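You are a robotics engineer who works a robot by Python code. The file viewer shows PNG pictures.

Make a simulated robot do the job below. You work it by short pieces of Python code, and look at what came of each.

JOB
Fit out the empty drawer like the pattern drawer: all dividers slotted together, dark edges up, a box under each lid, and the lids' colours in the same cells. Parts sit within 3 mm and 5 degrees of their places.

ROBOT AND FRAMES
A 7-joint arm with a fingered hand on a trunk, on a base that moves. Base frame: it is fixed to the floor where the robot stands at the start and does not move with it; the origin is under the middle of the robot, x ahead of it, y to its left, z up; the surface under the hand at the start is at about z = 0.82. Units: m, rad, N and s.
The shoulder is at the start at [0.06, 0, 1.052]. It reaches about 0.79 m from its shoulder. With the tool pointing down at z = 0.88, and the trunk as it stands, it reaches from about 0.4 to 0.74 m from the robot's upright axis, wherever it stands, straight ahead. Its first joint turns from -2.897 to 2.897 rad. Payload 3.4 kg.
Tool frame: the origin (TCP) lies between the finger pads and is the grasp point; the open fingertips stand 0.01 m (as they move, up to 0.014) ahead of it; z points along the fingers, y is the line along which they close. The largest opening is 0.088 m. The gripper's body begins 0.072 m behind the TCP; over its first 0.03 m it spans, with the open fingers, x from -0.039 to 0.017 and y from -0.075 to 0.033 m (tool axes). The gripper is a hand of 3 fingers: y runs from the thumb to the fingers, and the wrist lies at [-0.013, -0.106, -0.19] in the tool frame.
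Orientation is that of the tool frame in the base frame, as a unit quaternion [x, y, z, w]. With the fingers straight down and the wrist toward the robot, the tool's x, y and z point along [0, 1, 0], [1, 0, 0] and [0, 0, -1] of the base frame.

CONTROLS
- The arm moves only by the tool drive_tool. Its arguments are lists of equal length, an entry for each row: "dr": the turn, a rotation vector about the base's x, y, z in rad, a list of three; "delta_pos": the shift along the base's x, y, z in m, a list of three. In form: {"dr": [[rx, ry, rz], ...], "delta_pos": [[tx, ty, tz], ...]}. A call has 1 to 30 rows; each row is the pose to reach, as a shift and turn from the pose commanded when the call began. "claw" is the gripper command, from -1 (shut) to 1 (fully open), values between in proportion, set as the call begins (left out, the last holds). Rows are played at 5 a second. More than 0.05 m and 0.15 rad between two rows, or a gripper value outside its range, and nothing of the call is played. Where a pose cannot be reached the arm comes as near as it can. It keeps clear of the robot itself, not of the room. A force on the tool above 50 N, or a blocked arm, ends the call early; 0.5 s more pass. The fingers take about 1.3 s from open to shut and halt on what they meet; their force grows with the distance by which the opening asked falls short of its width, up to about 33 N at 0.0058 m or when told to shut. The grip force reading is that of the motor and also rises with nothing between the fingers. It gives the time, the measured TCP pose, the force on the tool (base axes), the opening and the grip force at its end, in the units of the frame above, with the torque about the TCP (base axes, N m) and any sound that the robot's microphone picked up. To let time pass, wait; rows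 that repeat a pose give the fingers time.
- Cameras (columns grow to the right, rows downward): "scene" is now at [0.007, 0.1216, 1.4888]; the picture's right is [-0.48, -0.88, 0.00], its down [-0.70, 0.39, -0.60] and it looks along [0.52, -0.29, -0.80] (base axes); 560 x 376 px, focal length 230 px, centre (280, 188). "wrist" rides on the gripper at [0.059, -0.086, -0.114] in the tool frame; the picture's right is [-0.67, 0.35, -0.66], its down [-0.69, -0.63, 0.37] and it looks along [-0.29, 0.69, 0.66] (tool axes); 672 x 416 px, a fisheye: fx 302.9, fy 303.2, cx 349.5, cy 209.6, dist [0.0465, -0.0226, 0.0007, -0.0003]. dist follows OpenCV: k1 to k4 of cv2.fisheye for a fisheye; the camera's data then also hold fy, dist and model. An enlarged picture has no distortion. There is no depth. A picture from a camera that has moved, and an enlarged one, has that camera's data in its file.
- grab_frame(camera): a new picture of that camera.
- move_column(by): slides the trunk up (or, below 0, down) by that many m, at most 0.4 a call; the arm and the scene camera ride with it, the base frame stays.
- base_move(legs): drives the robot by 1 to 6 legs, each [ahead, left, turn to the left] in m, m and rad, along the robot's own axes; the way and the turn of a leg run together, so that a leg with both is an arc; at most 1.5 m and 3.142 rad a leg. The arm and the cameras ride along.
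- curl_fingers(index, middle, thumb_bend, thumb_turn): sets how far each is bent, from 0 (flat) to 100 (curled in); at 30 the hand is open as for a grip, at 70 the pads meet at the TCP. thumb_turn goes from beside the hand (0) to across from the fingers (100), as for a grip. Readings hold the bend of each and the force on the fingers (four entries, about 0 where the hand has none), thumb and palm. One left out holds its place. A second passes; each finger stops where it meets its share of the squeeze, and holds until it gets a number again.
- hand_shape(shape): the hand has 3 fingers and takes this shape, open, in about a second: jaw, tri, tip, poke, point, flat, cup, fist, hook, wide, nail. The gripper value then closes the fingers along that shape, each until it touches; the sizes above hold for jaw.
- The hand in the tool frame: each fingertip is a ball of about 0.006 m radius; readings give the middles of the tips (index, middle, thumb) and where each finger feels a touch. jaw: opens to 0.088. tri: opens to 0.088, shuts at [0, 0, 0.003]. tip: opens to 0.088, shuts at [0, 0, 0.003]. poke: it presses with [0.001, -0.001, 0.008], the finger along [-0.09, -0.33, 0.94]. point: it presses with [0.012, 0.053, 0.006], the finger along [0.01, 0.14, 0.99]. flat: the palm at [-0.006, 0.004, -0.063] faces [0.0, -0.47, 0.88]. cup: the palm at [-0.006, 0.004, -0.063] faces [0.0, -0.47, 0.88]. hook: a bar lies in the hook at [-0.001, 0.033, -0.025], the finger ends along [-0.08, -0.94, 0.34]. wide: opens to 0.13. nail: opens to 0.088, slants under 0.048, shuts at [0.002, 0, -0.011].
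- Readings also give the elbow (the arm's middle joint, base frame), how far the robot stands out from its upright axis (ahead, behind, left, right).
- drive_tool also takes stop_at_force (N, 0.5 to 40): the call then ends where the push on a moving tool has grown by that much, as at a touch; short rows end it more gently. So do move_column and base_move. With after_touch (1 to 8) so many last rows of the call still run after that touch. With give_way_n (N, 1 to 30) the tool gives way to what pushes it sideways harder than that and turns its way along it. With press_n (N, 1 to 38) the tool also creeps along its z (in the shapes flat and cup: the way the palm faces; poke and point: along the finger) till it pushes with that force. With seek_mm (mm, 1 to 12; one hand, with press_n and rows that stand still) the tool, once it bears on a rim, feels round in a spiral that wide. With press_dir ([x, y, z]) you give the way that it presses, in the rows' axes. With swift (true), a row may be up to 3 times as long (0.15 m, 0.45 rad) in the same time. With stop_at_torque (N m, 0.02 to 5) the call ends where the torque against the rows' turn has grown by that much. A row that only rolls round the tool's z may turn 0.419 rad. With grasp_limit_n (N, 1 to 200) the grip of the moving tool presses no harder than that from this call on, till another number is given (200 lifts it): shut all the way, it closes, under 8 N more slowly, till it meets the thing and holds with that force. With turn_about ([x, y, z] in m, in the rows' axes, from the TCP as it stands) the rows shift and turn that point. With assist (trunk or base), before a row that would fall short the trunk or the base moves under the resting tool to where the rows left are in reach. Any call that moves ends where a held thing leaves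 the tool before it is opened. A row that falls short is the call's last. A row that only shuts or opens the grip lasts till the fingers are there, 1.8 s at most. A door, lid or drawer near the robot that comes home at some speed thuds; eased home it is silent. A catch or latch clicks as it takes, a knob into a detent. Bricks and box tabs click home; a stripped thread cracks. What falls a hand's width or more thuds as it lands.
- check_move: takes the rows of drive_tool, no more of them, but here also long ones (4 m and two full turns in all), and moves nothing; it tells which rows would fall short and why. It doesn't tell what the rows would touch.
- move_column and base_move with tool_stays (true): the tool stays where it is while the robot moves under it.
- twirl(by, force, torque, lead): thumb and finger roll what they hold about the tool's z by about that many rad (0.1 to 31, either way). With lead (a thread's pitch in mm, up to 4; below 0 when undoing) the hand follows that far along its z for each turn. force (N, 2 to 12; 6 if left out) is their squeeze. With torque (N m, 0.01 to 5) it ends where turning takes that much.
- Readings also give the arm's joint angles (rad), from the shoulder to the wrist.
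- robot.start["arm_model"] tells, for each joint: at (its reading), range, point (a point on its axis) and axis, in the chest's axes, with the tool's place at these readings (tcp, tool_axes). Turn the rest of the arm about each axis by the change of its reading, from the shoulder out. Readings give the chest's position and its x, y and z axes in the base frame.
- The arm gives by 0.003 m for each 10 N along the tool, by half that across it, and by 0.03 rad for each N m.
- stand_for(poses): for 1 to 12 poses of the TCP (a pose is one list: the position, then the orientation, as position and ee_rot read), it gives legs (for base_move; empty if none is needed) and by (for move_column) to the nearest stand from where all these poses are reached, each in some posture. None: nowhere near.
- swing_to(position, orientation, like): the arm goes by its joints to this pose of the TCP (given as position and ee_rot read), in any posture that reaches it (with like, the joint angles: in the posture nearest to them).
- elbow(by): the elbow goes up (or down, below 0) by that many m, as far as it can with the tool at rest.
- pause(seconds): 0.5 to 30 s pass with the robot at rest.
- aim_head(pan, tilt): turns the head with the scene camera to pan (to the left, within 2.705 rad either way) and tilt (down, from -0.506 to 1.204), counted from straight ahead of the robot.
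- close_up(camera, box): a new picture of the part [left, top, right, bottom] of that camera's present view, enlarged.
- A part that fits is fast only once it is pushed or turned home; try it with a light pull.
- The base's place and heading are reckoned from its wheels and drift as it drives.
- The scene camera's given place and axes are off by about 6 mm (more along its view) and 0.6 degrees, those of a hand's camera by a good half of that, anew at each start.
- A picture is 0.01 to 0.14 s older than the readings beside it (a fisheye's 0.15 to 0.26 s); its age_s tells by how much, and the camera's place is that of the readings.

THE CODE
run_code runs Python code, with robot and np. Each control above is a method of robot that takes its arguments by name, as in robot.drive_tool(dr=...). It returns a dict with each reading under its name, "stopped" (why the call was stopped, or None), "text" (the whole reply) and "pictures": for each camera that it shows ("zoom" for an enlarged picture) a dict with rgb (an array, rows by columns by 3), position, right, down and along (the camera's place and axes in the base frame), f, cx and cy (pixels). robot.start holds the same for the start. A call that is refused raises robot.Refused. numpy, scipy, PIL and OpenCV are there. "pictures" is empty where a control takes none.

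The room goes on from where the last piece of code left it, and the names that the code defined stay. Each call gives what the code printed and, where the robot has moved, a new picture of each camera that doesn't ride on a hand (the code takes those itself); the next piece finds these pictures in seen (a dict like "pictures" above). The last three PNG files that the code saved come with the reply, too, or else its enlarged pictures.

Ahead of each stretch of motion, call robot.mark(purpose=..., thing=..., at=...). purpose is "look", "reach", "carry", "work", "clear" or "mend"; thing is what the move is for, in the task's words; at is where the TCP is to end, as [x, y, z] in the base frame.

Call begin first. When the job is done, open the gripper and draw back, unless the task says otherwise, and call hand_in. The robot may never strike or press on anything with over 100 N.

Request:
begin()

```text
The code runs in /workdir/runs/start0.
time_s: 0.0
position: [0.4638, -0.0172, 1.129]
ee_rot: [0.707, 0.707, 0.001, 0.0]
contact_force: [0.8, -0.3, 0.3]
wrist_torque: [-0.03, -0.02, 0.01]
opening: 0.0876
grasp_force: 0.1
shape: jaw
bend: [30.0, 30.0, 30.0, 97.0]
finger forces: [0.0, 0.1, 0.0, 0.0, 0.1, 0.1]
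fingertips: [[0.005, 0.0489, 0.0024], [-0.0097, 0.0499, 0.0033], [0.0002, -0.0494, 0.0013]]
joint angles: [0.021, -0.176, -0.07, 1.838, 0.059, 0.836, -0.119]
elbow: [0.0472, 0.0013, 1.3161]
trunk travel left (down, up): [-0.525, 0.065]
robot x, y, heading: [0.0003, 0.0013, -0.003]
stands out: [0.529, 0.245, 0.238, 0.236]
chest position: [-0.0007, 0.0006, 1.0509]
chest axes: [[1.0, 0.0, 0.0005], [0.0, 1.0, -0.0005], [-0.0005, 0.0005, 1.0]]
head pan, tilt: [-0.501, 0.932]
at 0 s; pictures: scene
```

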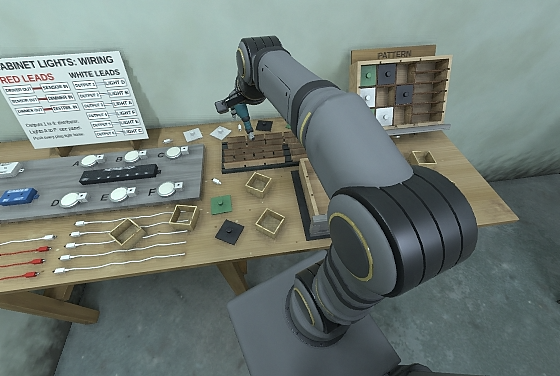

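```python
import numpy as np, cv2, os
from PIL import Image
print(robot.start.keys())
print({k:v for k,v in robot.start.items() if k not in ('pictures','text')})
p=robot.start['pictures']['scene']
print({k:v for k,v in p.items() if k!='rgb'})
def save(p,name,scale=1):
    im=p['rgb'] if isinstance(p,dict) else p
    if scale!=1: im=cv2.resize(im,None,fx=scale,fy=scale,interpolation=cv2.INTER_CUBIC)
    Image.fromarray(im).save(name)
r=robot.close_up(camera='scene',box=[340,35,465,145])
z=r['pictures']['zoom'];print(z['rgb'].shape,{k:v for k,v in z.items() if k!='rgb'})
save(z,'a.png')
r=robot.close_up(camera='scene',box=[170,110,340,250])
z2=r['pictures']['zoom'];save(z2,'b.png')
r=robot.grab_frame(camera='wrist');w=r['pictures']['wrist'];save(w,'c.png',1.5);print({k:v for k,v in w.items() if k!='rgb'})
```

```text
dict_keys(['stopped', 'text', 'time_s', 'position', 'ee_rot', 'contact_force', 'wrist_torque', 'opening', 'grasp_force', 'shape', 'bend', 'finger forces', 'fingertips', 'joint angles', 'elbow', 'trunk travel left (down, up)', 'robot x, y, heading', 'stands out', 'chest position', 'chest axes', 'head pan, tilt', 'pictures', 'arm_model'])
{'stopped': None, 'time_s': 0.0, 'position': [0.4638, -0.0172, 1.129], 'ee_rot': [0.707, 0.707, 0.001, 0.0], 'contact_force': [0.8, -0.3, 0.3], 'wrist_torque': [-0.03, -0.02, 0.01], 'opening': 0.0876, 'grasp_force': 0.1, 'shape': 'jaw', 'bend': [30.0, 30.0, 30.0, 97.0], 'finger forces': [0.0, 0.1, 0.0, 0.0, 0.1, 0.1], 'fingertips': [[0.005, 0.0489, 0.0024], [-0.0097, 0.0499, 0.0033], [0.0002, -0.0494, 0.0013]], 'joint angles': [0.021, -0.176, -0.07, 1.838, 0.059, 0.836, -0.119], 'elbow': [0.0472, 0.0013, 1.3161], 'trunk travel left (down, up)': [-0.525, 0.065], 'robot x, y, heading': [0.0003, 0.0013, -0.003], 'stands out': [0.529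, 0.245, 0.238, 0.236], 'chest position': [-0.0007, 0.0006, 1.0509], 'chest axes': [[1.0, 0.0, 0.0005], [0.0, 1.0, -0.0005], [-0.0005, 0.0005, 1.0]], 'head pan, tilt': [-0.501, 0.932], 'arm_model': {'at': [0.02059, -0.17541, -0.07016, 1.83853, 0.05952, 0.83531, -0.11886], 'range': [[-2.86234, 2.86234], [-1.46608, 2.05949], [-2.56563, 2.56563], [0.03491, 2.56563], [-2.86234, 2.86234], [-2.00713, 2.00713], [-3.00197, 3.00197]], 'point': [[0.0605, -0.0004, -0.1532], [0.0606, -0.0005, 0.0003], [0.047, -0.0003, 0.0772], [0.0488, -0.0028, 0.2627], [0.1506, -0.0123, 0.2875], [0.36, -0.0308, 0.2678], [0.4021, -0.0308, 0.2119]], 'axis': [[-0.0005, 0.0005, -1.0], [0.0205, 0.9998, 0.0005], [-0.174, 0.0031, 0.9847], [0.0894, 0.9959, 0.0127], [0.9918, -0.0879, -0.0932], [0.0947, 0.9929, 0.0718], [0.6014, 0.0004, -0.7989]], 'slides': [False, False, False, False, False, False, False], 'tcp': [0.4659, -0.0181, 0.078], 'tool_axes': [[0.0, 1.0, 0.0005], [1.0, 0.0, -0.0005], [-0.0005, 0.0005, -1.0]]}}
{'position': array([0.007 , 0.1216, 1.4888]), 'right': array([-4.805e-01, -8.770e-01,  2.000e-04]), 'down': array([-0.7034,  0.3853, -0.5973]), 'along': array([ 0.5238, -0.2872, -0.802 ]), 'f': 230.0, 'cx': 280.0, 'cy': 188.0, 'age_s': 0.045}
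(376, 560, 3) {'position': array([0.007 , 0.1216, 1.4888]), 'right': array([-4.805e-01, -8.770e-01,  2.000e-04]), 'down': array([-0.7034,  0.3853, -0.5973]), 'along': array([ 0.5238, -0.2872, -0.802 ]), 'f': 786.3, 'cx': -138.7, 'cy': 523.0, 'age_s': 0.045}
{'position': array([0.3781, 0.0415, 1.2432]), 'right': array([ 0.3481, -0.6681,  0.6576]), 'down': array([-0.6287, -0.6867, -0.3648]), 'along': array([ 0.6953, -0.2865, -0.6592]), 'f': 302.9, 'cx': 349.5, 'cy': 209.6, 'fy': 303.2, 'dist': array([ 0.0465, -0.0226,  0.0007, -0.0003]), 'model': 'fisheye', 'age_s': 0.212}
at 0 s; pictures: a.png, b.png, c.png
```

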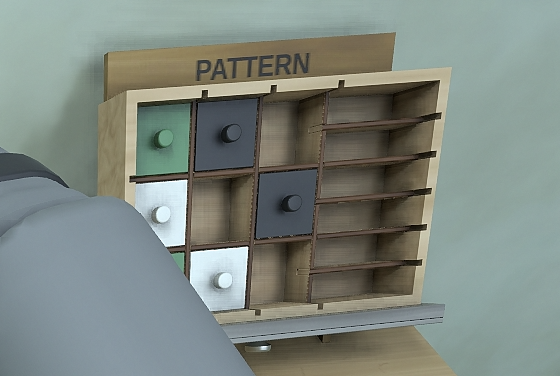

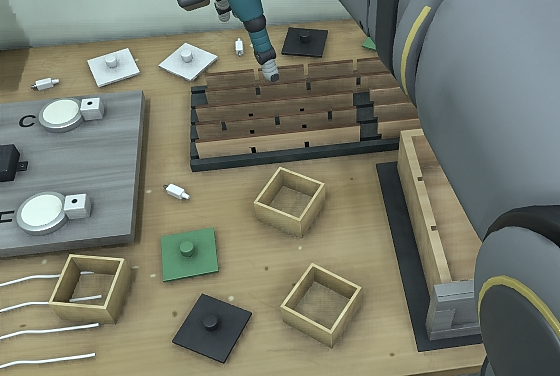

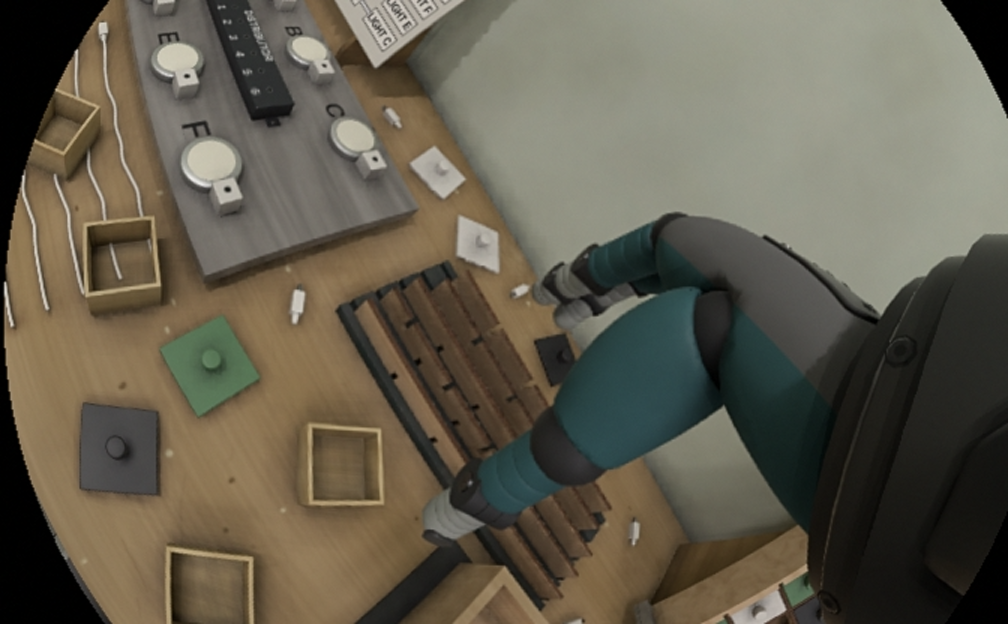

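```python
import time
def zoom(box,cam='scene'):
    return robot.close_up(camera=cam,box=[int(b) for b in box])['pictures']['zoom']
t=time.time()
z=zoom([352,50,445,135]);save(z,'a.png',1.6);print(z['rgb'].shape,z['f'],z['cx'],z['cy'],time.time()-t)
z=zoom([215,125,308,187]);save(z,'b.png',1.8);print(z['rgb'].shape,z['f'],z['cx'],z['cy'],time.time()-t)
z=zoom([270,145,363,245]);save(z,'c.png',1.6);print(z['rgb'].shape,z['f'],z['cx'],z['cy'],time.time()-t)
```

```text
(376, 560, 3) 1017.6 -244.2 610.4 0.9823670387268066
(376, 560, 3) 1385.2 391.4 380.7 1.9263601303100586
(376, 560, 3) 865.0 142.8 161.7 2.7603421211242676
at 0 s; pictures: a.png, b.png, c.png
```

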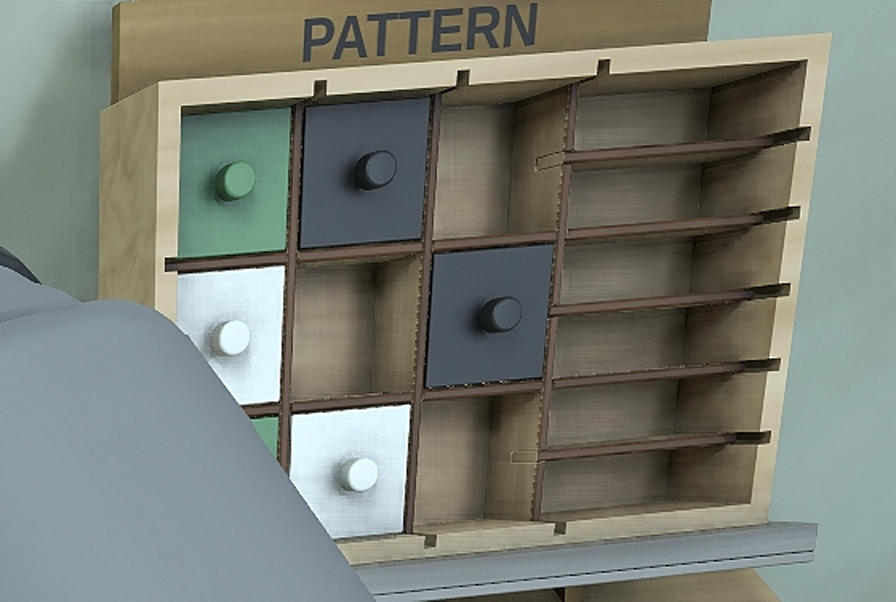

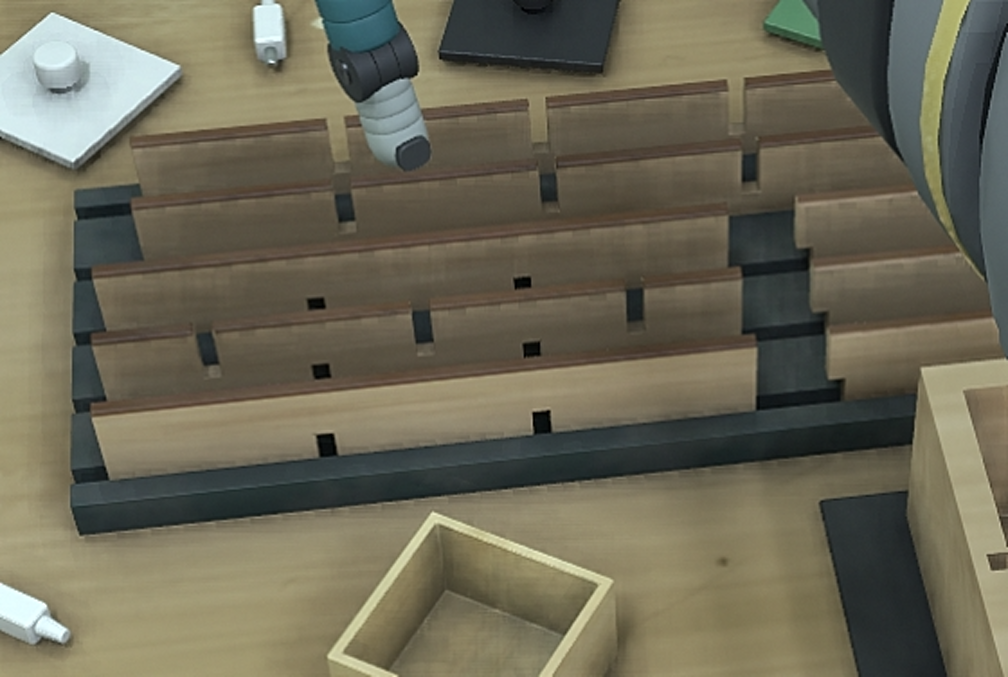

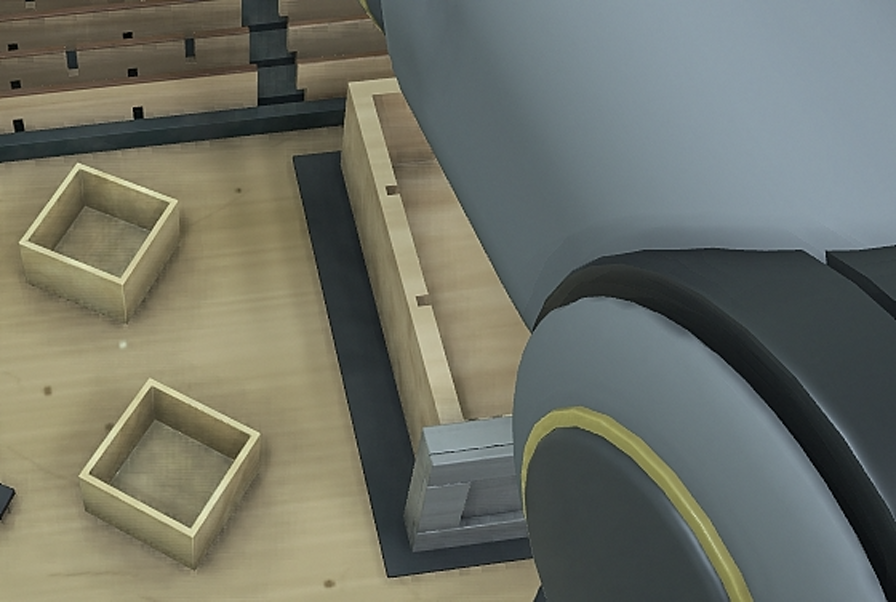

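```python
from scipy.spatial.transform import Rotation as Rot
def ray(p,u,v):
    u=np.asarray(u,float);v=np.asarray(v,float)
    if p.get('model')=='fisheye':
        K=np.array([[p['f'],0,p['cx']],[0,p['fy'],p['cy']],[0,0,1.]])
        x=(u-p['cx'])/p['f'];y=(v-p['cy'])/p['fy'];td=np.hypot(x,y);th=td.copy();k=p['dist']
        for _ in range(20):
            th=td/(1+k[0]*th**2+k[1]*th**4+k[2]*th**6+k[3]*th**8)
        s=np.sin(th)/np.maximum(td,1e-12)
        d=(x*s)[...,None]*p['right']+(y*s)[...,None]*p['down']+np.cos(th)[...,None]*p['along']
    else:
        d=((u-p['cx'])/p['f'])[...,None]*p['right']+((v-p['cy'])/p['f'])[...,None]*p['down']+p['along']
    return d/np.linalg.norm(d,axis=-1,keepdims=True)
def hit(p,u,v,z):
    d=ray(p,u,v);t=(z-p['position'][2])/d[...,2]
    return p['position']+d*t[...,None]
def proj(p,P):
    P=np.asarray(P,float)-p['position']
    x=P@p['right'];y=P@p['down'];z=P@p['along']
    if p.get('model')=='fisheye':
        r=np.hypot(x,y);th=np.arctan2(r,z);k=p['dist']
        td=th*(1+k[0]*th**2+k[1]*th**4+k[2]*th**6+k[3]*th**8)
        s=td/np.maximum(r,1e-12)
        return np.stack([p['cx']+p['f']*x*s,p['cy']+p['fy']*y*s],-1)
    z=np.where(z>1e-6,z,1e-6)
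    return np.stack([p['cx']+p['f']*x/z,p['cy']+p['f']*y/z],-1)
def ortho(ps,xr,yr,z,res=0.001,grid=0.05):
    # image: up = +x, left = +y
    xs=np.arange(xr[1],xr[0],-res);ys=np.arange(yr[1],yr[0],-res)
    Y,X=np.meshgrid(ys,xs);P=np.stack([X,Y,np.full_like(X,z)],-1)
    out=np.zeros(X.shape+(3,),np.uint8)
    if isinstance(ps,dict): ps=[ps]
    for p in ps:
        uv=proj(p,P).astype(np.float32);h,w=p['rgb'].shape[:2]
        m=(uv[...,0]>=0)&(uv[...,0]<=w-1)&(uv[...,1]>=0)&(uv[...,1]<=h-1)
        im=cv2.remap(p['rgb'],uv[...,0],uv[...,1],cv2.INTER_CUBIC)
        out[m]=im[m]
    if grid:
        for x in np.arange(np.ceil(xr[0]/grid)*grid,xr[1],grid):
            r=int(round((xr[1]-x)/res));cv2.line(out,(0,r),(12,r),(255,0,0),1);cv2.putText(out,'%.2f'%x,(14,r+4),0,0.4,(255,0,0),1)
            for y in np.arange(np.ceil(yr[0]/grid)*grid,yr[1],grid):
                c=int(round((yr[1]-y)/res));cv2.drawMarker(out,(c,r),(255,0,0),0,5,1)
        for y in np.arange(np.ceil(yr[0]/grid)*grid,yr[1],grid):
            c=int(round((yr[1]-y)/res));cv2.putText(out,'%.2f'%y,(c-16,12),0,0.4,(255,0,0),1)
    return out
def tiles(box,cam='scene',w=140,h=94):
    out=[]
    for v in np.arange(box[1],box[3],h-4):
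        for u in np.arange(box[0],box[2],w-4):
            u0=min(u,560-w);v0=min(v,376-h)
            out.append(zoom([u0,v0,u0+w,v0+h],cam))
    return out
T0=tiles([90,100,460,280])
p0=robot.start['pictures']['scene']
o=ortho([p0]+T0,(0.1,0.85),(-0.75,0.55),0.82,0.001)
save(o,'a.png')
```

```text
at 0 s; pictures: a.png
```

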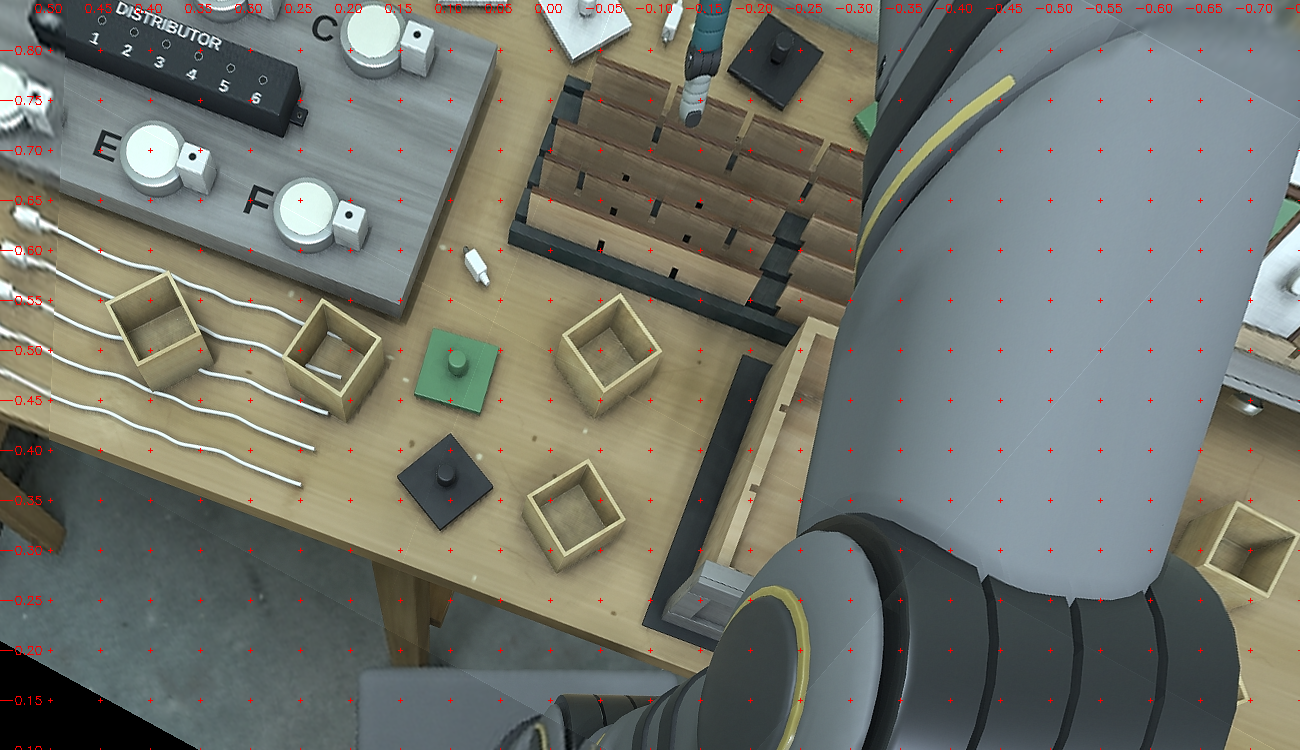

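```python
z=zoom([200,160,440,416],'wrist');print(z['rgb'].shape,{k:v for k,v in z.items() if k!='rgb'});save(z,'a.png',1.6)
z=zoom([320,300,440,416],'wrist');print(z['rgb'].shape,{k:v for k,v in z.items() if k!='rgb'});save(z,'b.png',1.6)
z=zoom([210,165,330,285],'wrist');print(z['rgb'].shape,{k:v for k,v in z.items() if k!='rgb'});save(z,'c.png',1.6)
print(os.cpu_count())
```

```text
(672, 672, 3) {'position': array([0.3781, 0.0415, 1.2432]), 'right': array([ 0.3481, -0.6681,  0.6576]), 'down': array([-0.6287, -0.6867, -0.3648]), 'along': array([ 0.6953, -0.2865, -0.6592]), 'f': 639.2, 'cx': 423.2, 'cy': 113.5, 'age_s': 0.212}
(672, 672, 3) {'position': array([0.3781, 0.0415, 1.2432]), 'right': array([ 0.3481, -0.6681,  0.6576]), 'down': array([-0.6287, -0.6867, -0.3648]), 'along': array([ 0.6953, -0.2865, -0.6592]), 'f': 1311.4, 'cx': 174.4, 'cy': -402.6, 'age_s': 0.212}
(672, 672, 3) {'position': array([0.3781, 0.0415, 1.2432]), 'right': array([ 0.3481, -0.6681,  0.6576]), 'down': array([-0.6287, -0.6867, -0.3648]), 'along': array([ 0.6953, -0.2865, -0.6592]), 'f': 1538.0, 'cx': 770.8, 'cy': 249.3, 'age_s': 0.212}
2
at 0 s; pictures: a.png, b.png, c.png
```

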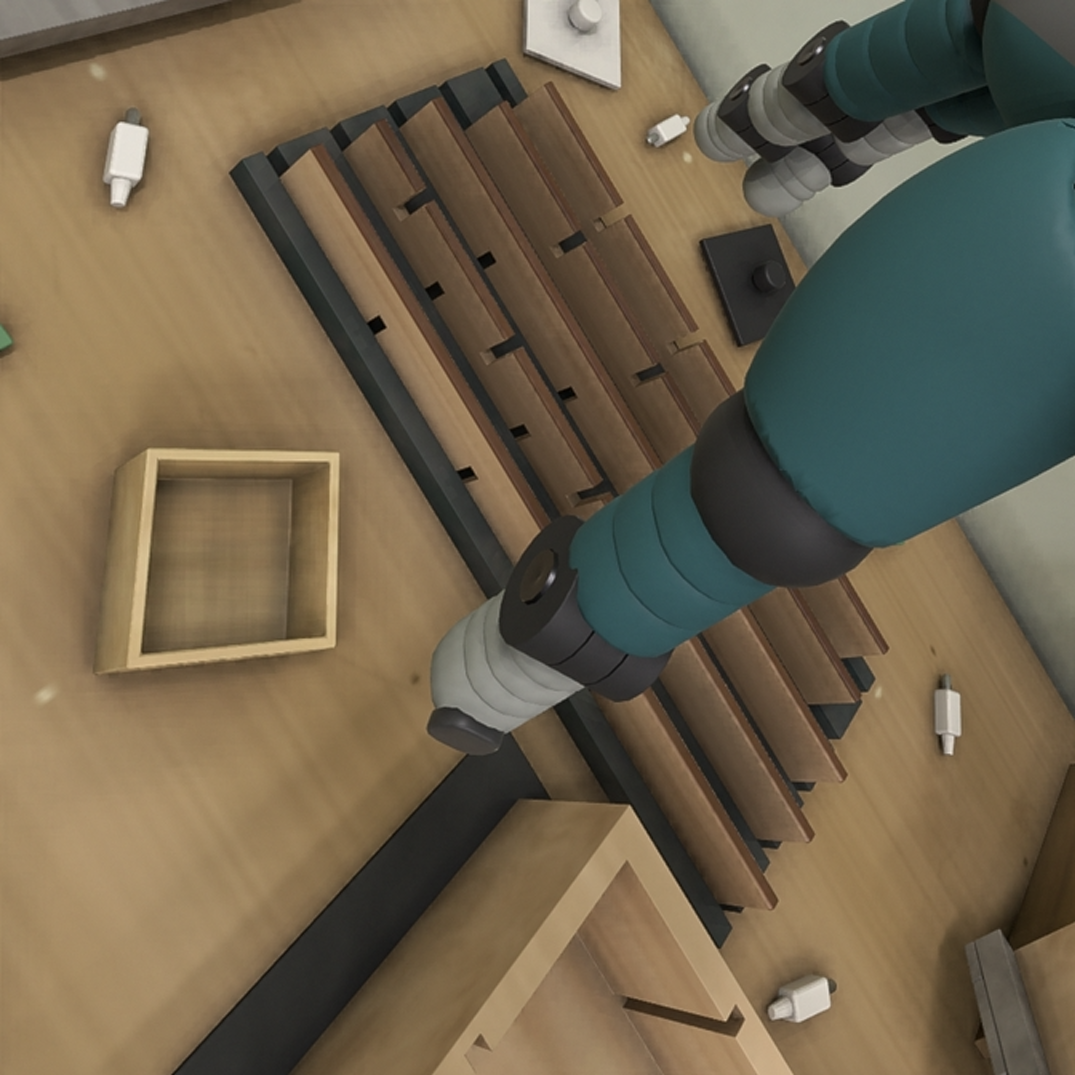

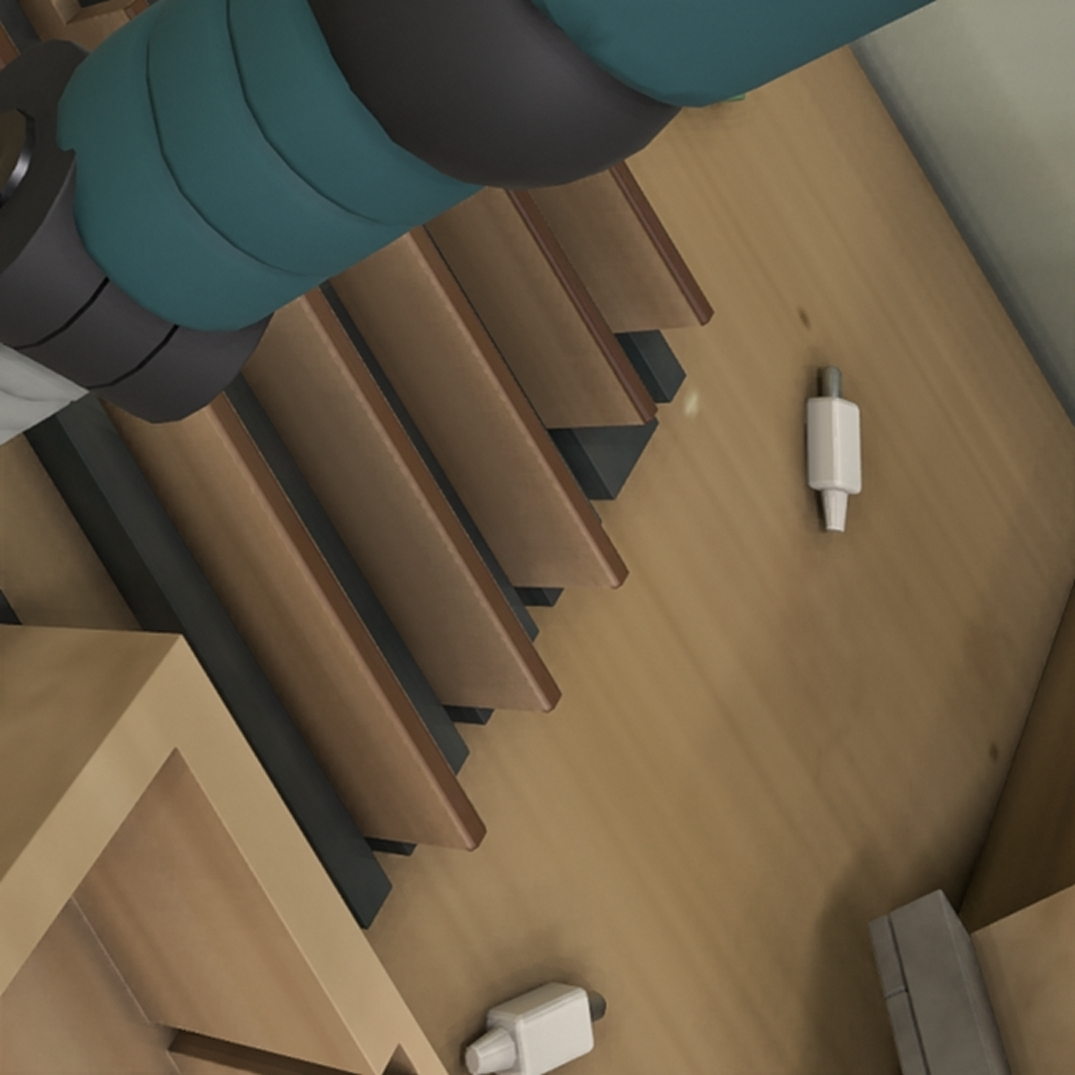

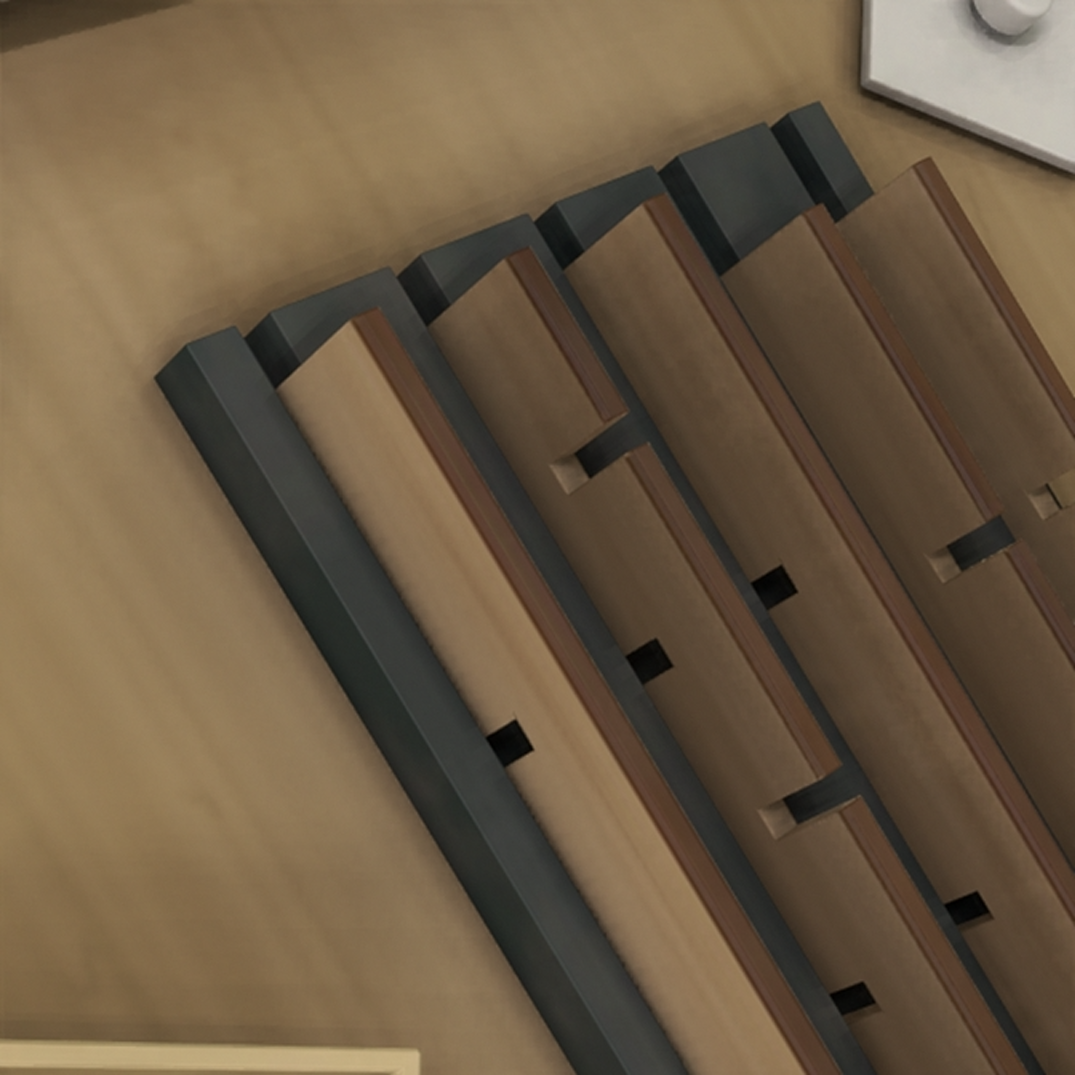

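```python
import pickle
V={}
def grid_tiles(cam,box,w,h,ov=6):
    W,H=(560,376) if cam=='scene' else (672,416)
    nx=max(1,int(np.ceil((box[2]-box[0]-ov)/(w-ov))));ny=max(1,int(np.ceil((box[3]-box[1]-ov)/(h-ov))))
    us=np.linspace(box[0],max(box[0],box[2]-w),nx);vs=np.linspace(box[1],max(box[1],box[3]-h),ny)
    out=[]
    for v in vs:
        for u in us:
            u0=int(min(u,W-w));v0=int(min(v,H-h))
            try: out.append(zoom([u0,v0,u0+w,v0+h],cam))
            except robot.Refused as e: print('refused',u0,v0,str(e)[:80])
    return out
def capture(name,cam,box=None,w=None,h=None):
    r=robot.grab_frame(camera=cam);p=r['pictures'][cam]
    if box is None: box=[0,0,672,416] if cam=='wrist' else [0,0,560,376]
    if w is None: w,h=(140,140) if cam=='wrist' else (96,64)
    t=grid_tiles(cam,box,w,h) if box else []
    V[name]=dict(cam=cam,full=p,tiles=t,state={k:v for k,v in r.items() if k not in('pictures',)},name=name)
    return V[name]
t=time.time()
v=capture('w0','wrist',[0,60,540,416]);print(len(v['tiles']),time.time()-t, v['state'])
v=capture('s0','scene',[100,50,460,260]);print(len(v['tiles']),time.time()-t)
for t_ in V['w0']['tiles']: print(t_['rgb'].shape,t_['f'],t_['cx'],t_['cy'],t_['along'])
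```

```text
12 12.390161752700806 {'stopped': None, 'text': 'taken', 'taken': ''}
16 18.150431632995605
(672, 672, 3) 318.8 683.7 683.7 [ 0.6953 -0.2865 -0.6592]
(672, 672, 3) 989.5 926.5 671.6 [ 0.6953 -0.2865 -0.6592]
(672, 672, 3) 1309.1 402.2 713.4 [ 0.6953 -0.2865 -0.6592]
(672, 672, 3) 1091.5 -183.5 688.6 [ 0.6953 -0.2865 -0.6592]
(672, 672, 3) 156.7 335.8 335.8 [ 0.6953 -0.2865 -0.6592]
(672, 672, 3) 1075.9 949.2 208.2 [ 0.6953 -0.2865 -0.6592]
(672, 672, 3) 1383.8 402.9 196.4 [ 0.6953 -0.2865 -0.6592]
(672, 672, 3) 1171.4 -197.5 203.4 [ 0.6953 -0.2865 -0.6592]
(672, 672, 3) 356.8 764.9 -93.2 [ 0.6953 -0.2865 -0.6592]
(672, 672, 3) 859.5 896.1 -188.3 [ 0.6953 -0.2865 -0.6592]
(672, 672, 3) 1133.5 398.4 -251.8 [ 0.6953 -0.2865 -0.6592]
(672, 672, 3) 943.0 -152.5 -211.2 [ 0.6953 -0.2865 -0.6592]
at 0 s; pictures: 044_zoom.png, 045_zoom.png, 046_zoom.png
```

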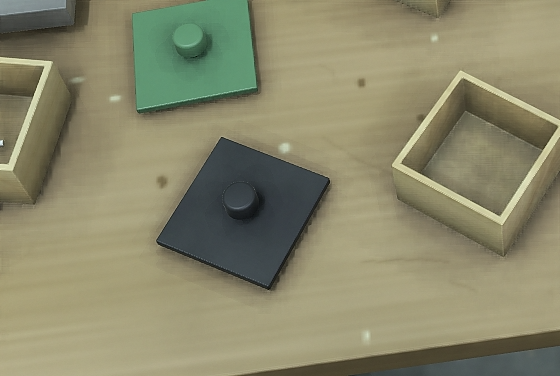

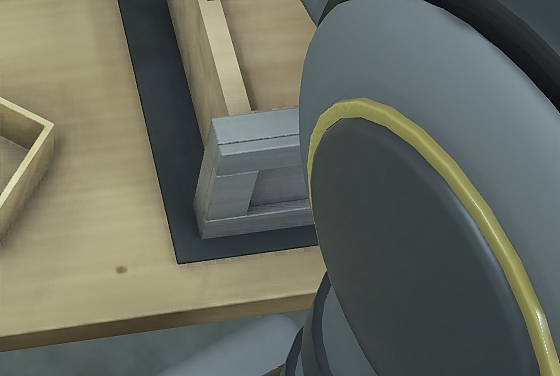

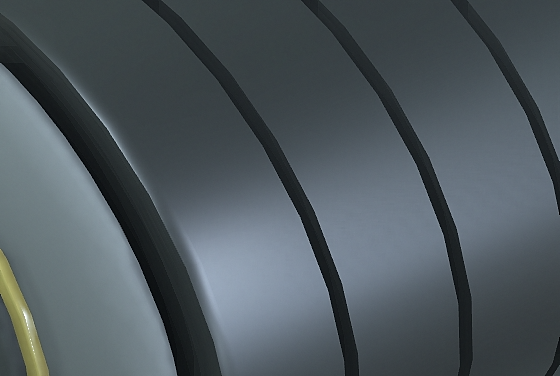

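```python
V['w0']['state']=V['s0']['state']={k:v for k,v in robot.start.items() if k!='pictures'}
def pin(p,f,cx,cy):
    return dict(position=p['position'],right=p['right'],down=p['down'],along=p['along'],f=f,cx=cx,cy=cy)
def tri(obs):
    A=np.zeros((3,3));b=np.zeros(3);L=[]
    for p,u,v in obs:
        d=ray(p,u,v);M=np.eye(3)-np.outer(d,d);A+=M;b+=M@p['position'];L.append((M,p['position']))
    X=np.linalg.solve(A,b)
    return X,[np.linalg.norm(M@(X-o)) for M,o in L]
np.set_printoptions(precision=4,suppress=True,linewidth=160)
sb=pin(p0,1385.2*1.8,391.4*1.8,380.7*1.8);w0=V['w0']['full']
wc=pin(w0,1538*1.6,770.8*1.6,249.3*1.6);wa=pin(w0,639.2*1.6,423.2*1.6,113.5*1.6);wb=pin(w0,1311.4*1.6,174.4*1.6,-402.6*1.6)
for n,o in dict(c1=[(sb,91,404),(wc,378,308)],l2=[(sb,131,139),(wc,930,157)],rt=[(sb,71,485),(wc,188,345)],rb=[(sb,79,534),(wc,154,378)],dr=[(sb,921,367),(wa,629,805)],b1=[(sb,434,513),(wa,339,452)],b2=[(sb,612,580),(wa,335,647)],b3=[(sb,328,657),(wa,148,449)]).items():
    print(n,*tri(o))
```

```text
c1 [0.659  0.0229 0.828 ] [np.float64(0.005388664626448904), np.float64(0.005388664626449016)]
l2 [ 0.8583 -0.0561  0.7667] [np.float64(0.005753229860559713), np.float64(0.00575322986055966)]
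rt [0.6262 0.0424 0.8273] [np.float64(0.005125950772948742), np.float64(0.0051259507729488505)]
rb [0.6413 0.0429 0.785 ] [np.float64(0.005131775191353674), np.float64(0.005131775191353586)]
dr [ 0.4995 -0.2347  0.8658] [np.float64(0.002010796909704864), np.float64(0.002010796909704972)]
b1 [ 0.5607 -0.0699  0.8141] [np.float64(0.0023432644754336762), np.float64(0.0023432644754337096)]
b2 [ 0.4954 -0.1095  0.8245] [np.float64(0.0005494956598070767), np.float64(0.0005494956598069703)]
b3 [ 0.5111 -0.0077  0.8262] [np.float64(0.0033653917595203846), np.float64(0.0033653917595202914)]
at 0 s; pictures: none, as the robot has not moved
```

```python
def vert(p,ub,ut,z0=0.82):
    B=hit(p,*ub,z0);d=ray(p,*ut);o=p['position']
    t=((B-o)[:2]@d[:2])/(d[:2]@d[:2]);return B,(o+t*d)
print('rack',vert(sb,(79,534),(71,485)),vert(wc,(154,378),(188,345)))
print('box',vert(wa,(95,674),(128,668)))
print('drawer',vert(wa,(517,800),(629,805),0.822),vert(sb,(908,515),(921,367),0.822))
for z in (0.86,0.865,0.87):
    print(z)
    for n,p,pts in [('s',sb,[(91,404),(756,336),(93,268),(728,202),(131,199),(131,139)]),('wc',wc,[(378,308),(528,246),(664,194),(822,204),(930,157)]),('wb',wb,[(486,832),(562,697),(629,572),(657,410),(714,312)])]:
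        print(n,[hit(p,*q,z)[:2] for q in pts])
```

```text
rack (array([0.607 , 0.0425, 0.82  ]), array([0.6067, 0.0402, 0.845 ])) (array([0.6236, 0.047 , 0.82  ]), array([0.6236, 0.0469, 0.8361]))
box (array([ 0.4462, -0.0414,  0.82  ]), array([ 0.4463, -0.0413,  0.8572]))
drawer (array([ 0.4898, -0.2144,  0.822 ]), array([ 0.4903, -0.2142,  0.8968])) (array([ 0.4736, -0.2157,  0.822 ]), array([ 0.4739, -0.2152,  0.8962]))
0.86
s [array([0.6244, 0.0233]), array([ 0.5431, -0.1929]), array([ 0.6871, -0.0007]), array([ 0.6077, -0.2176]), array([ 0.7146, -0.0257]), array([ 0.7456, -0.0376])]
wc [array([0.64  , 0.0288]), array([0.6729, 0.0172]), array([0.7054, 0.0048]), array([ 0.7337, -0.0209]), array([ 0.7666, -0.0328])]
wb [array([ 0.5075, -0.3347]), array([ 0.5404, -0.3473]), array([ 0.574 , -0.3593]), array([ 0.6121, -0.3564]), array([ 0.6456, -0.3688])]
0.865
s [array([0.6195, 0.0241]), array([ 0.5388, -0.1904]), array([0.6817, 0.0002]), array([ 0.603 , -0.2149]), array([ 0.709 , -0.0245]), array([ 0.7398, -0.0363])]
wc [array([0.6366, 0.029 ]), array([0.669 , 0.0175]), array([0.7012, 0.0053]), array([ 0.7291, -0.02  ]), array([ 0.7616, -0.0319])]
wb [array([ 0.5058, -0.3298]), array([ 0.5383, -0.3423]), array([ 0.5714, -0.3541]), array([ 0.6091, -0.3512]), array([ 0.6421, -0.3635])]
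0.87
s [array([0.6146, 0.0248]), array([ 0.5346, -0.1879]), array([0.6763, 0.0012]), array([ 0.5982, -0.2122]), array([ 0.7034, -0.0234]), array([ 0.7339, -0.035 ])]
wc [array([0.6332, 0.0291]), array([0.6652, 0.0178]), array([0.6969, 0.0058]), array([ 0.7244, -0.0192]), array([ 0.7565, -0.0309])]
wb [array([ 0.5041, -0.3249]), array([ 0.5362, -0.3372]), array([ 0.5689, -0.3489]), array([ 0.606, -0.346]), array([ 0.6386, -0.3581])]
at 0 s; pictures: none, as the robot has not moved
```

```python
R0=np.array([[0,1,0],[1,0,0],[0,0,-1.]])
def Rz(a): return Rot.from_rotvec([0,0,a]).as_matrix()
def Ryaw(a): return Rz(a)@R0
class S: pass
S.last={k:v for k,v in robot.start.items() if k!='pictures'}
S.p=np.array(S.last['position']);S.R=Rot.from_quat(S.last['ee_rot']).as_matrix()   # commanded pose
LOG=[]
def meas():
    return np.array(S.last['position']),Rot.from_quat(S.last['ee_rot']).as_matrix()
def show(r,keys=('time_s','position','ee_rot','contact_force','wrist_torque','opening','grasp_force','finger forces','joint angles','stopped')):
    print(' | '.join('%s %s'%(k,r.get(k)) for k in keys))
def upd(r,quiet=False):
    S.last={k:v for k,v in r.items() if k!='pictures'};S.pics=r.get('pictures');LOG.append(S.last)
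    if not quiet: show(r)
    return r
def path(wps,vmax=0.04,wmax=0.12,blend=0.03,ease=True,p_start=None,R_start=None):
    """wps: list of (pos,R). Returns poses, with rounded corners and eased ends."""
    P=[S.p if p_start is None else p_start]+[np.array(w[0],float) for w in wps];Rs=[S.R if R_start is None else R_start]+[w[1] for w in wps]
    ps=[P[0]];rs=[Rot.from_matrix(Rs[0])]
    ds=0.05
    for i in range(1,len(P)):
        rv=Rot.from_matrix(Rs[i]@Rs[i-1].T).as_rotvec()
        L=max(np.linalg.norm(P[i]-P[i-1])/vmax,np.linalg.norm(rv)/wmax,1e-6);n=max(1,int(np.ceil(L/ds)))
        for k in range(1,n+1):
            ps.append(P[i-1]+(P[i]-P[i-1])*k/n);rs.append(Rot.from_rotvec(rv*k/n)*Rot.from_matrix(Rs[i-1]))
    ps=np.array(ps);qs=np.array([r.as_quat() for r in rs])
    for i in range(1,len(qs)):
        if qs[i]@qs[i-1]<0: qs[i]*=-1
    m=int(blend/vmax/ds)
    if len(wps)>1 and m>0:
        p2=ps.copy();q2=qs.copy()
        for i in range(len(ps)):
            k=min(m,i,len(ps)-1-i);p2[i]=ps[i-k:i+k+1].mean(0);q2[i]=qs[i-k:i+k+1].mean(0)
        ps=p2;qs=q2/np.linalg.norm(q2,axis=1,keepdims=True)
    rr=Rot.from_quat(qs)
    s=np.r_[0,np.cumsum(np.maximum(np.linalg.norm(np.diff(ps,axis=0),axis=1)/vmax,(rr[1:]*rr[:-1].inv()).magnitude()/wmax)+1e-9)]
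    L=s[-1]
    if ease and L>1.0:
        n=int(np.ceil(L+1.5));w=np.ones(n);ramp=[0.45,0.8]
        for j,a in enumerate(ramp):
            w[j]=min(w[j],a);w[n-1-j]=min(w[n-1-j],a)
        t=np.cumsum(w)/w.sum()*L
    else:
        n=max(1,int(np.ceil(L-1e-6)));t=np.arange(1,n+1)/n*L
    out=[]
    for ti in t:
        p=np.array([np.interp(ti,s,ps[:,j]) for j in range(3)]);q=np.array([np.interp(ti,s,qs[:,j]) for j in range(4)])
        out.append((p,Rot.from_quat(q).as_matrix()))
    return out
def rows(poses):
    return dict(delta_pos=[[float(x) for x in p-S.p] for p,R in poses],dr=[[float(x) for x in Rot.from_matrix(R@S.R.T).as_rotvec()] for p,R in poses])
def claw_for(w): return float(np.clip(2*w/0.088-1,-1,1))
def play(poses,quiet=False,**kw):
    for i in range(0,len(poses),30):
        ch=poses[i:i+30]
        r=robot.drive_tool(**rows(ch),**kw);upd(r,quiet)
        if r['stopped']:
            S.p,S.R=meas();print('STOPPED',r['stopped']);print(r['text'][:600]);return r
        S.p,S.R=ch[-1][0].copy(),ch[-1][1].copy()
        e=np.linalg.norm(meas()[0]-S.p)
        if e>0.004: print('OFF by',meas()[0]-S.p);print(r['text'][:600])
    return r
def check(poses):
    r=robot.check_move(**rows(poses[:30]));return r['text']
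# arm model
AM=robot.start['arm_model'];AP=np.array(AM['point']);AA=np.array(AM['axis']);AA/=np.linalg.norm(AA,axis=1,keepdims=True);Q0=np.array(AM['at']);QR=np.array(AM['range'])
def fk(q,allp=False):
    R=np.eye(3);t=np.zeros(3);pts=[];ax=[]
    for i in range(7):
        pts.append(R@AP[i]+t);ax.append(R@AA[i])
        Ri=Rot.from_rotvec(AA[i]*(q[i]-Q0[i])).as_matrix()
        t=t+R@(AP[i]-Ri@AP[i]);R=R@Ri
    p=R@np.array(AM['tcp'])+t;Rt=R@np.array(AM['tool_axes']).T
    return (p,Rt,np.array(pts),np.array(ax)) if allp else (p,Rt)
def ik(p,R,q0,chest=None,it=100):
    if chest is None:
        c=np.array(S.last['chest position']);C=np.array(S.last['chest axes']).T
    else: c,C=chest
    p=C.T@(np.array(p)-c);R=C.T@R;q=np.array(q0,float)
    for _ in range(it):
        pp,RR,pts,ax=fk(q,True)
        e=np.r_[p-pp,0.3*Rot.from_matrix(R@RR.T).as_rotvec()]
        if np.linalg.norm(e)<1e-4: break
        J=np.vstack([np.cross(ax,pp-pts).T,0.3*ax.T])
        dq=J.T@np.linalg.solve(J@J.T+1e-4*np.eye(6),e);dq*=min(1,0.2/np.abs(dq).max())
        q=np.clip(q+dq,QR[:,0],QR[:,1])
    return q,np.linalg.norm(e)
TH=np.radians(-20)
hov=np.array([0.695,-0.193,0.935])
ps=path([(hov+[-0.04,0.03,0.06],Ryaw(TH)),(hov,Ryaw(TH))])
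print(len(ps),check(ps))
print(ik(hov,Ryaw(TH),Q0),ik(hov-[0,0,0.07],Ryaw(TH),Q0))
```

```text
11 every row is in reach
fingertips at the last pose, as now bent (base frame): [[0.744, -0.205, 0.934], [0.74, -0.219, 0.933], [0.649, -0.176, 0.935]]
(array([ 0.2289,  1.0839, -0.2209,  0.6684,  0.2134,  0.757 , -0.0258]), np.float64(1.6613264284608258e-05)) (array([ 0.2209,  1.1697, -0.2221,  0.7421,  0.2472,  0.6004, -0.0496]), np.float64(4.522292513281676e-05))
at 0 s; pictures: scene
```

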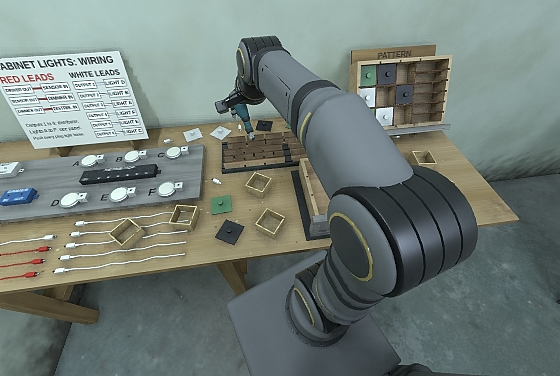

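```python
robot.mark(purpose='reach',thing='rear long divider',at=[0.695,-0.193,0.87])
r=play(ps,claw=claw_for(0.022))
print(r['text'])
def cap(name,cam,box=None,w=None,h=None):
    v=capture(name,cam,box,w,h);v['state']=S.last;return v
v=cap('w1','wrist',[20,0,560,416]);save(v['full'],'a.png',1.6)
v=cap('s1','scene',[180,40,480,260])
save(zoom([200,40,480,240]),'b.png',2)
```

```text
time_s 3.4 | position [0.6979, -0.1924, 0.9353] | ee_rot [0.819, 0.574, -0.001, 0.0] | contact_force [1.5, 0.0, -0.2] | wrist_torque [0.03, 0.0, 0.0] | opening 0.0229 | grasp_force 0.0 | finger forces [0.0, 0.0, 0.0, 0.0, 0.0, 0.1] | joint angles [0.251, 1.107, -0.164, 0.616, 0.145, 0.782, 0.002] | stopped None
time_s: 3.4
position: [0.6979, -0.1924, 0.9353]
ee_rot: [0.819, 0.574, -0.001, 0.0]
contact_force: [1.5, 0.0, -0.2]
wrist_torque: [0.03, 0.0, 0.0]
opening: 0.0229
grasp_force: 0.0
shape: jaw
bend: [60.0, 60.0, 60.0, 100.0]
finger forces: [0.0, 0.0, 0.0, 0.0, 0.0, 0.1]
fingertips: [[0.0051, 0.0166, 0.0033], [-0.0086, 0.0162, 0.0031], [-0.0001, -0.018, 0.0014]]
joint angles: [0.251, 1.107, -0.164, 0.616, 0.145, 0.782, 0.002]
elbow: [0.2974, -0.0683, 1.1409]
joints allow a turn about the tool's z of: [0.349, -0.349]
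trunk travel left (down, up): [-0.525, 0.065]
robot x, y, heading: [0.0003, 0.0013, -0.003]
stands out: [0.743, 0.245, 0.238, 0.237]
chest position: [0.001, 0.0003, 1.0516]
chest axes: [[1.0, 0.0, -0.0002], [0.0, 1.0, -0.0002], [0.0002, 0.0002, 1.0]]
head pan, tilt: [-0.501, 0.932]
at 3 s; pictures: scene, a.png, b.png
```

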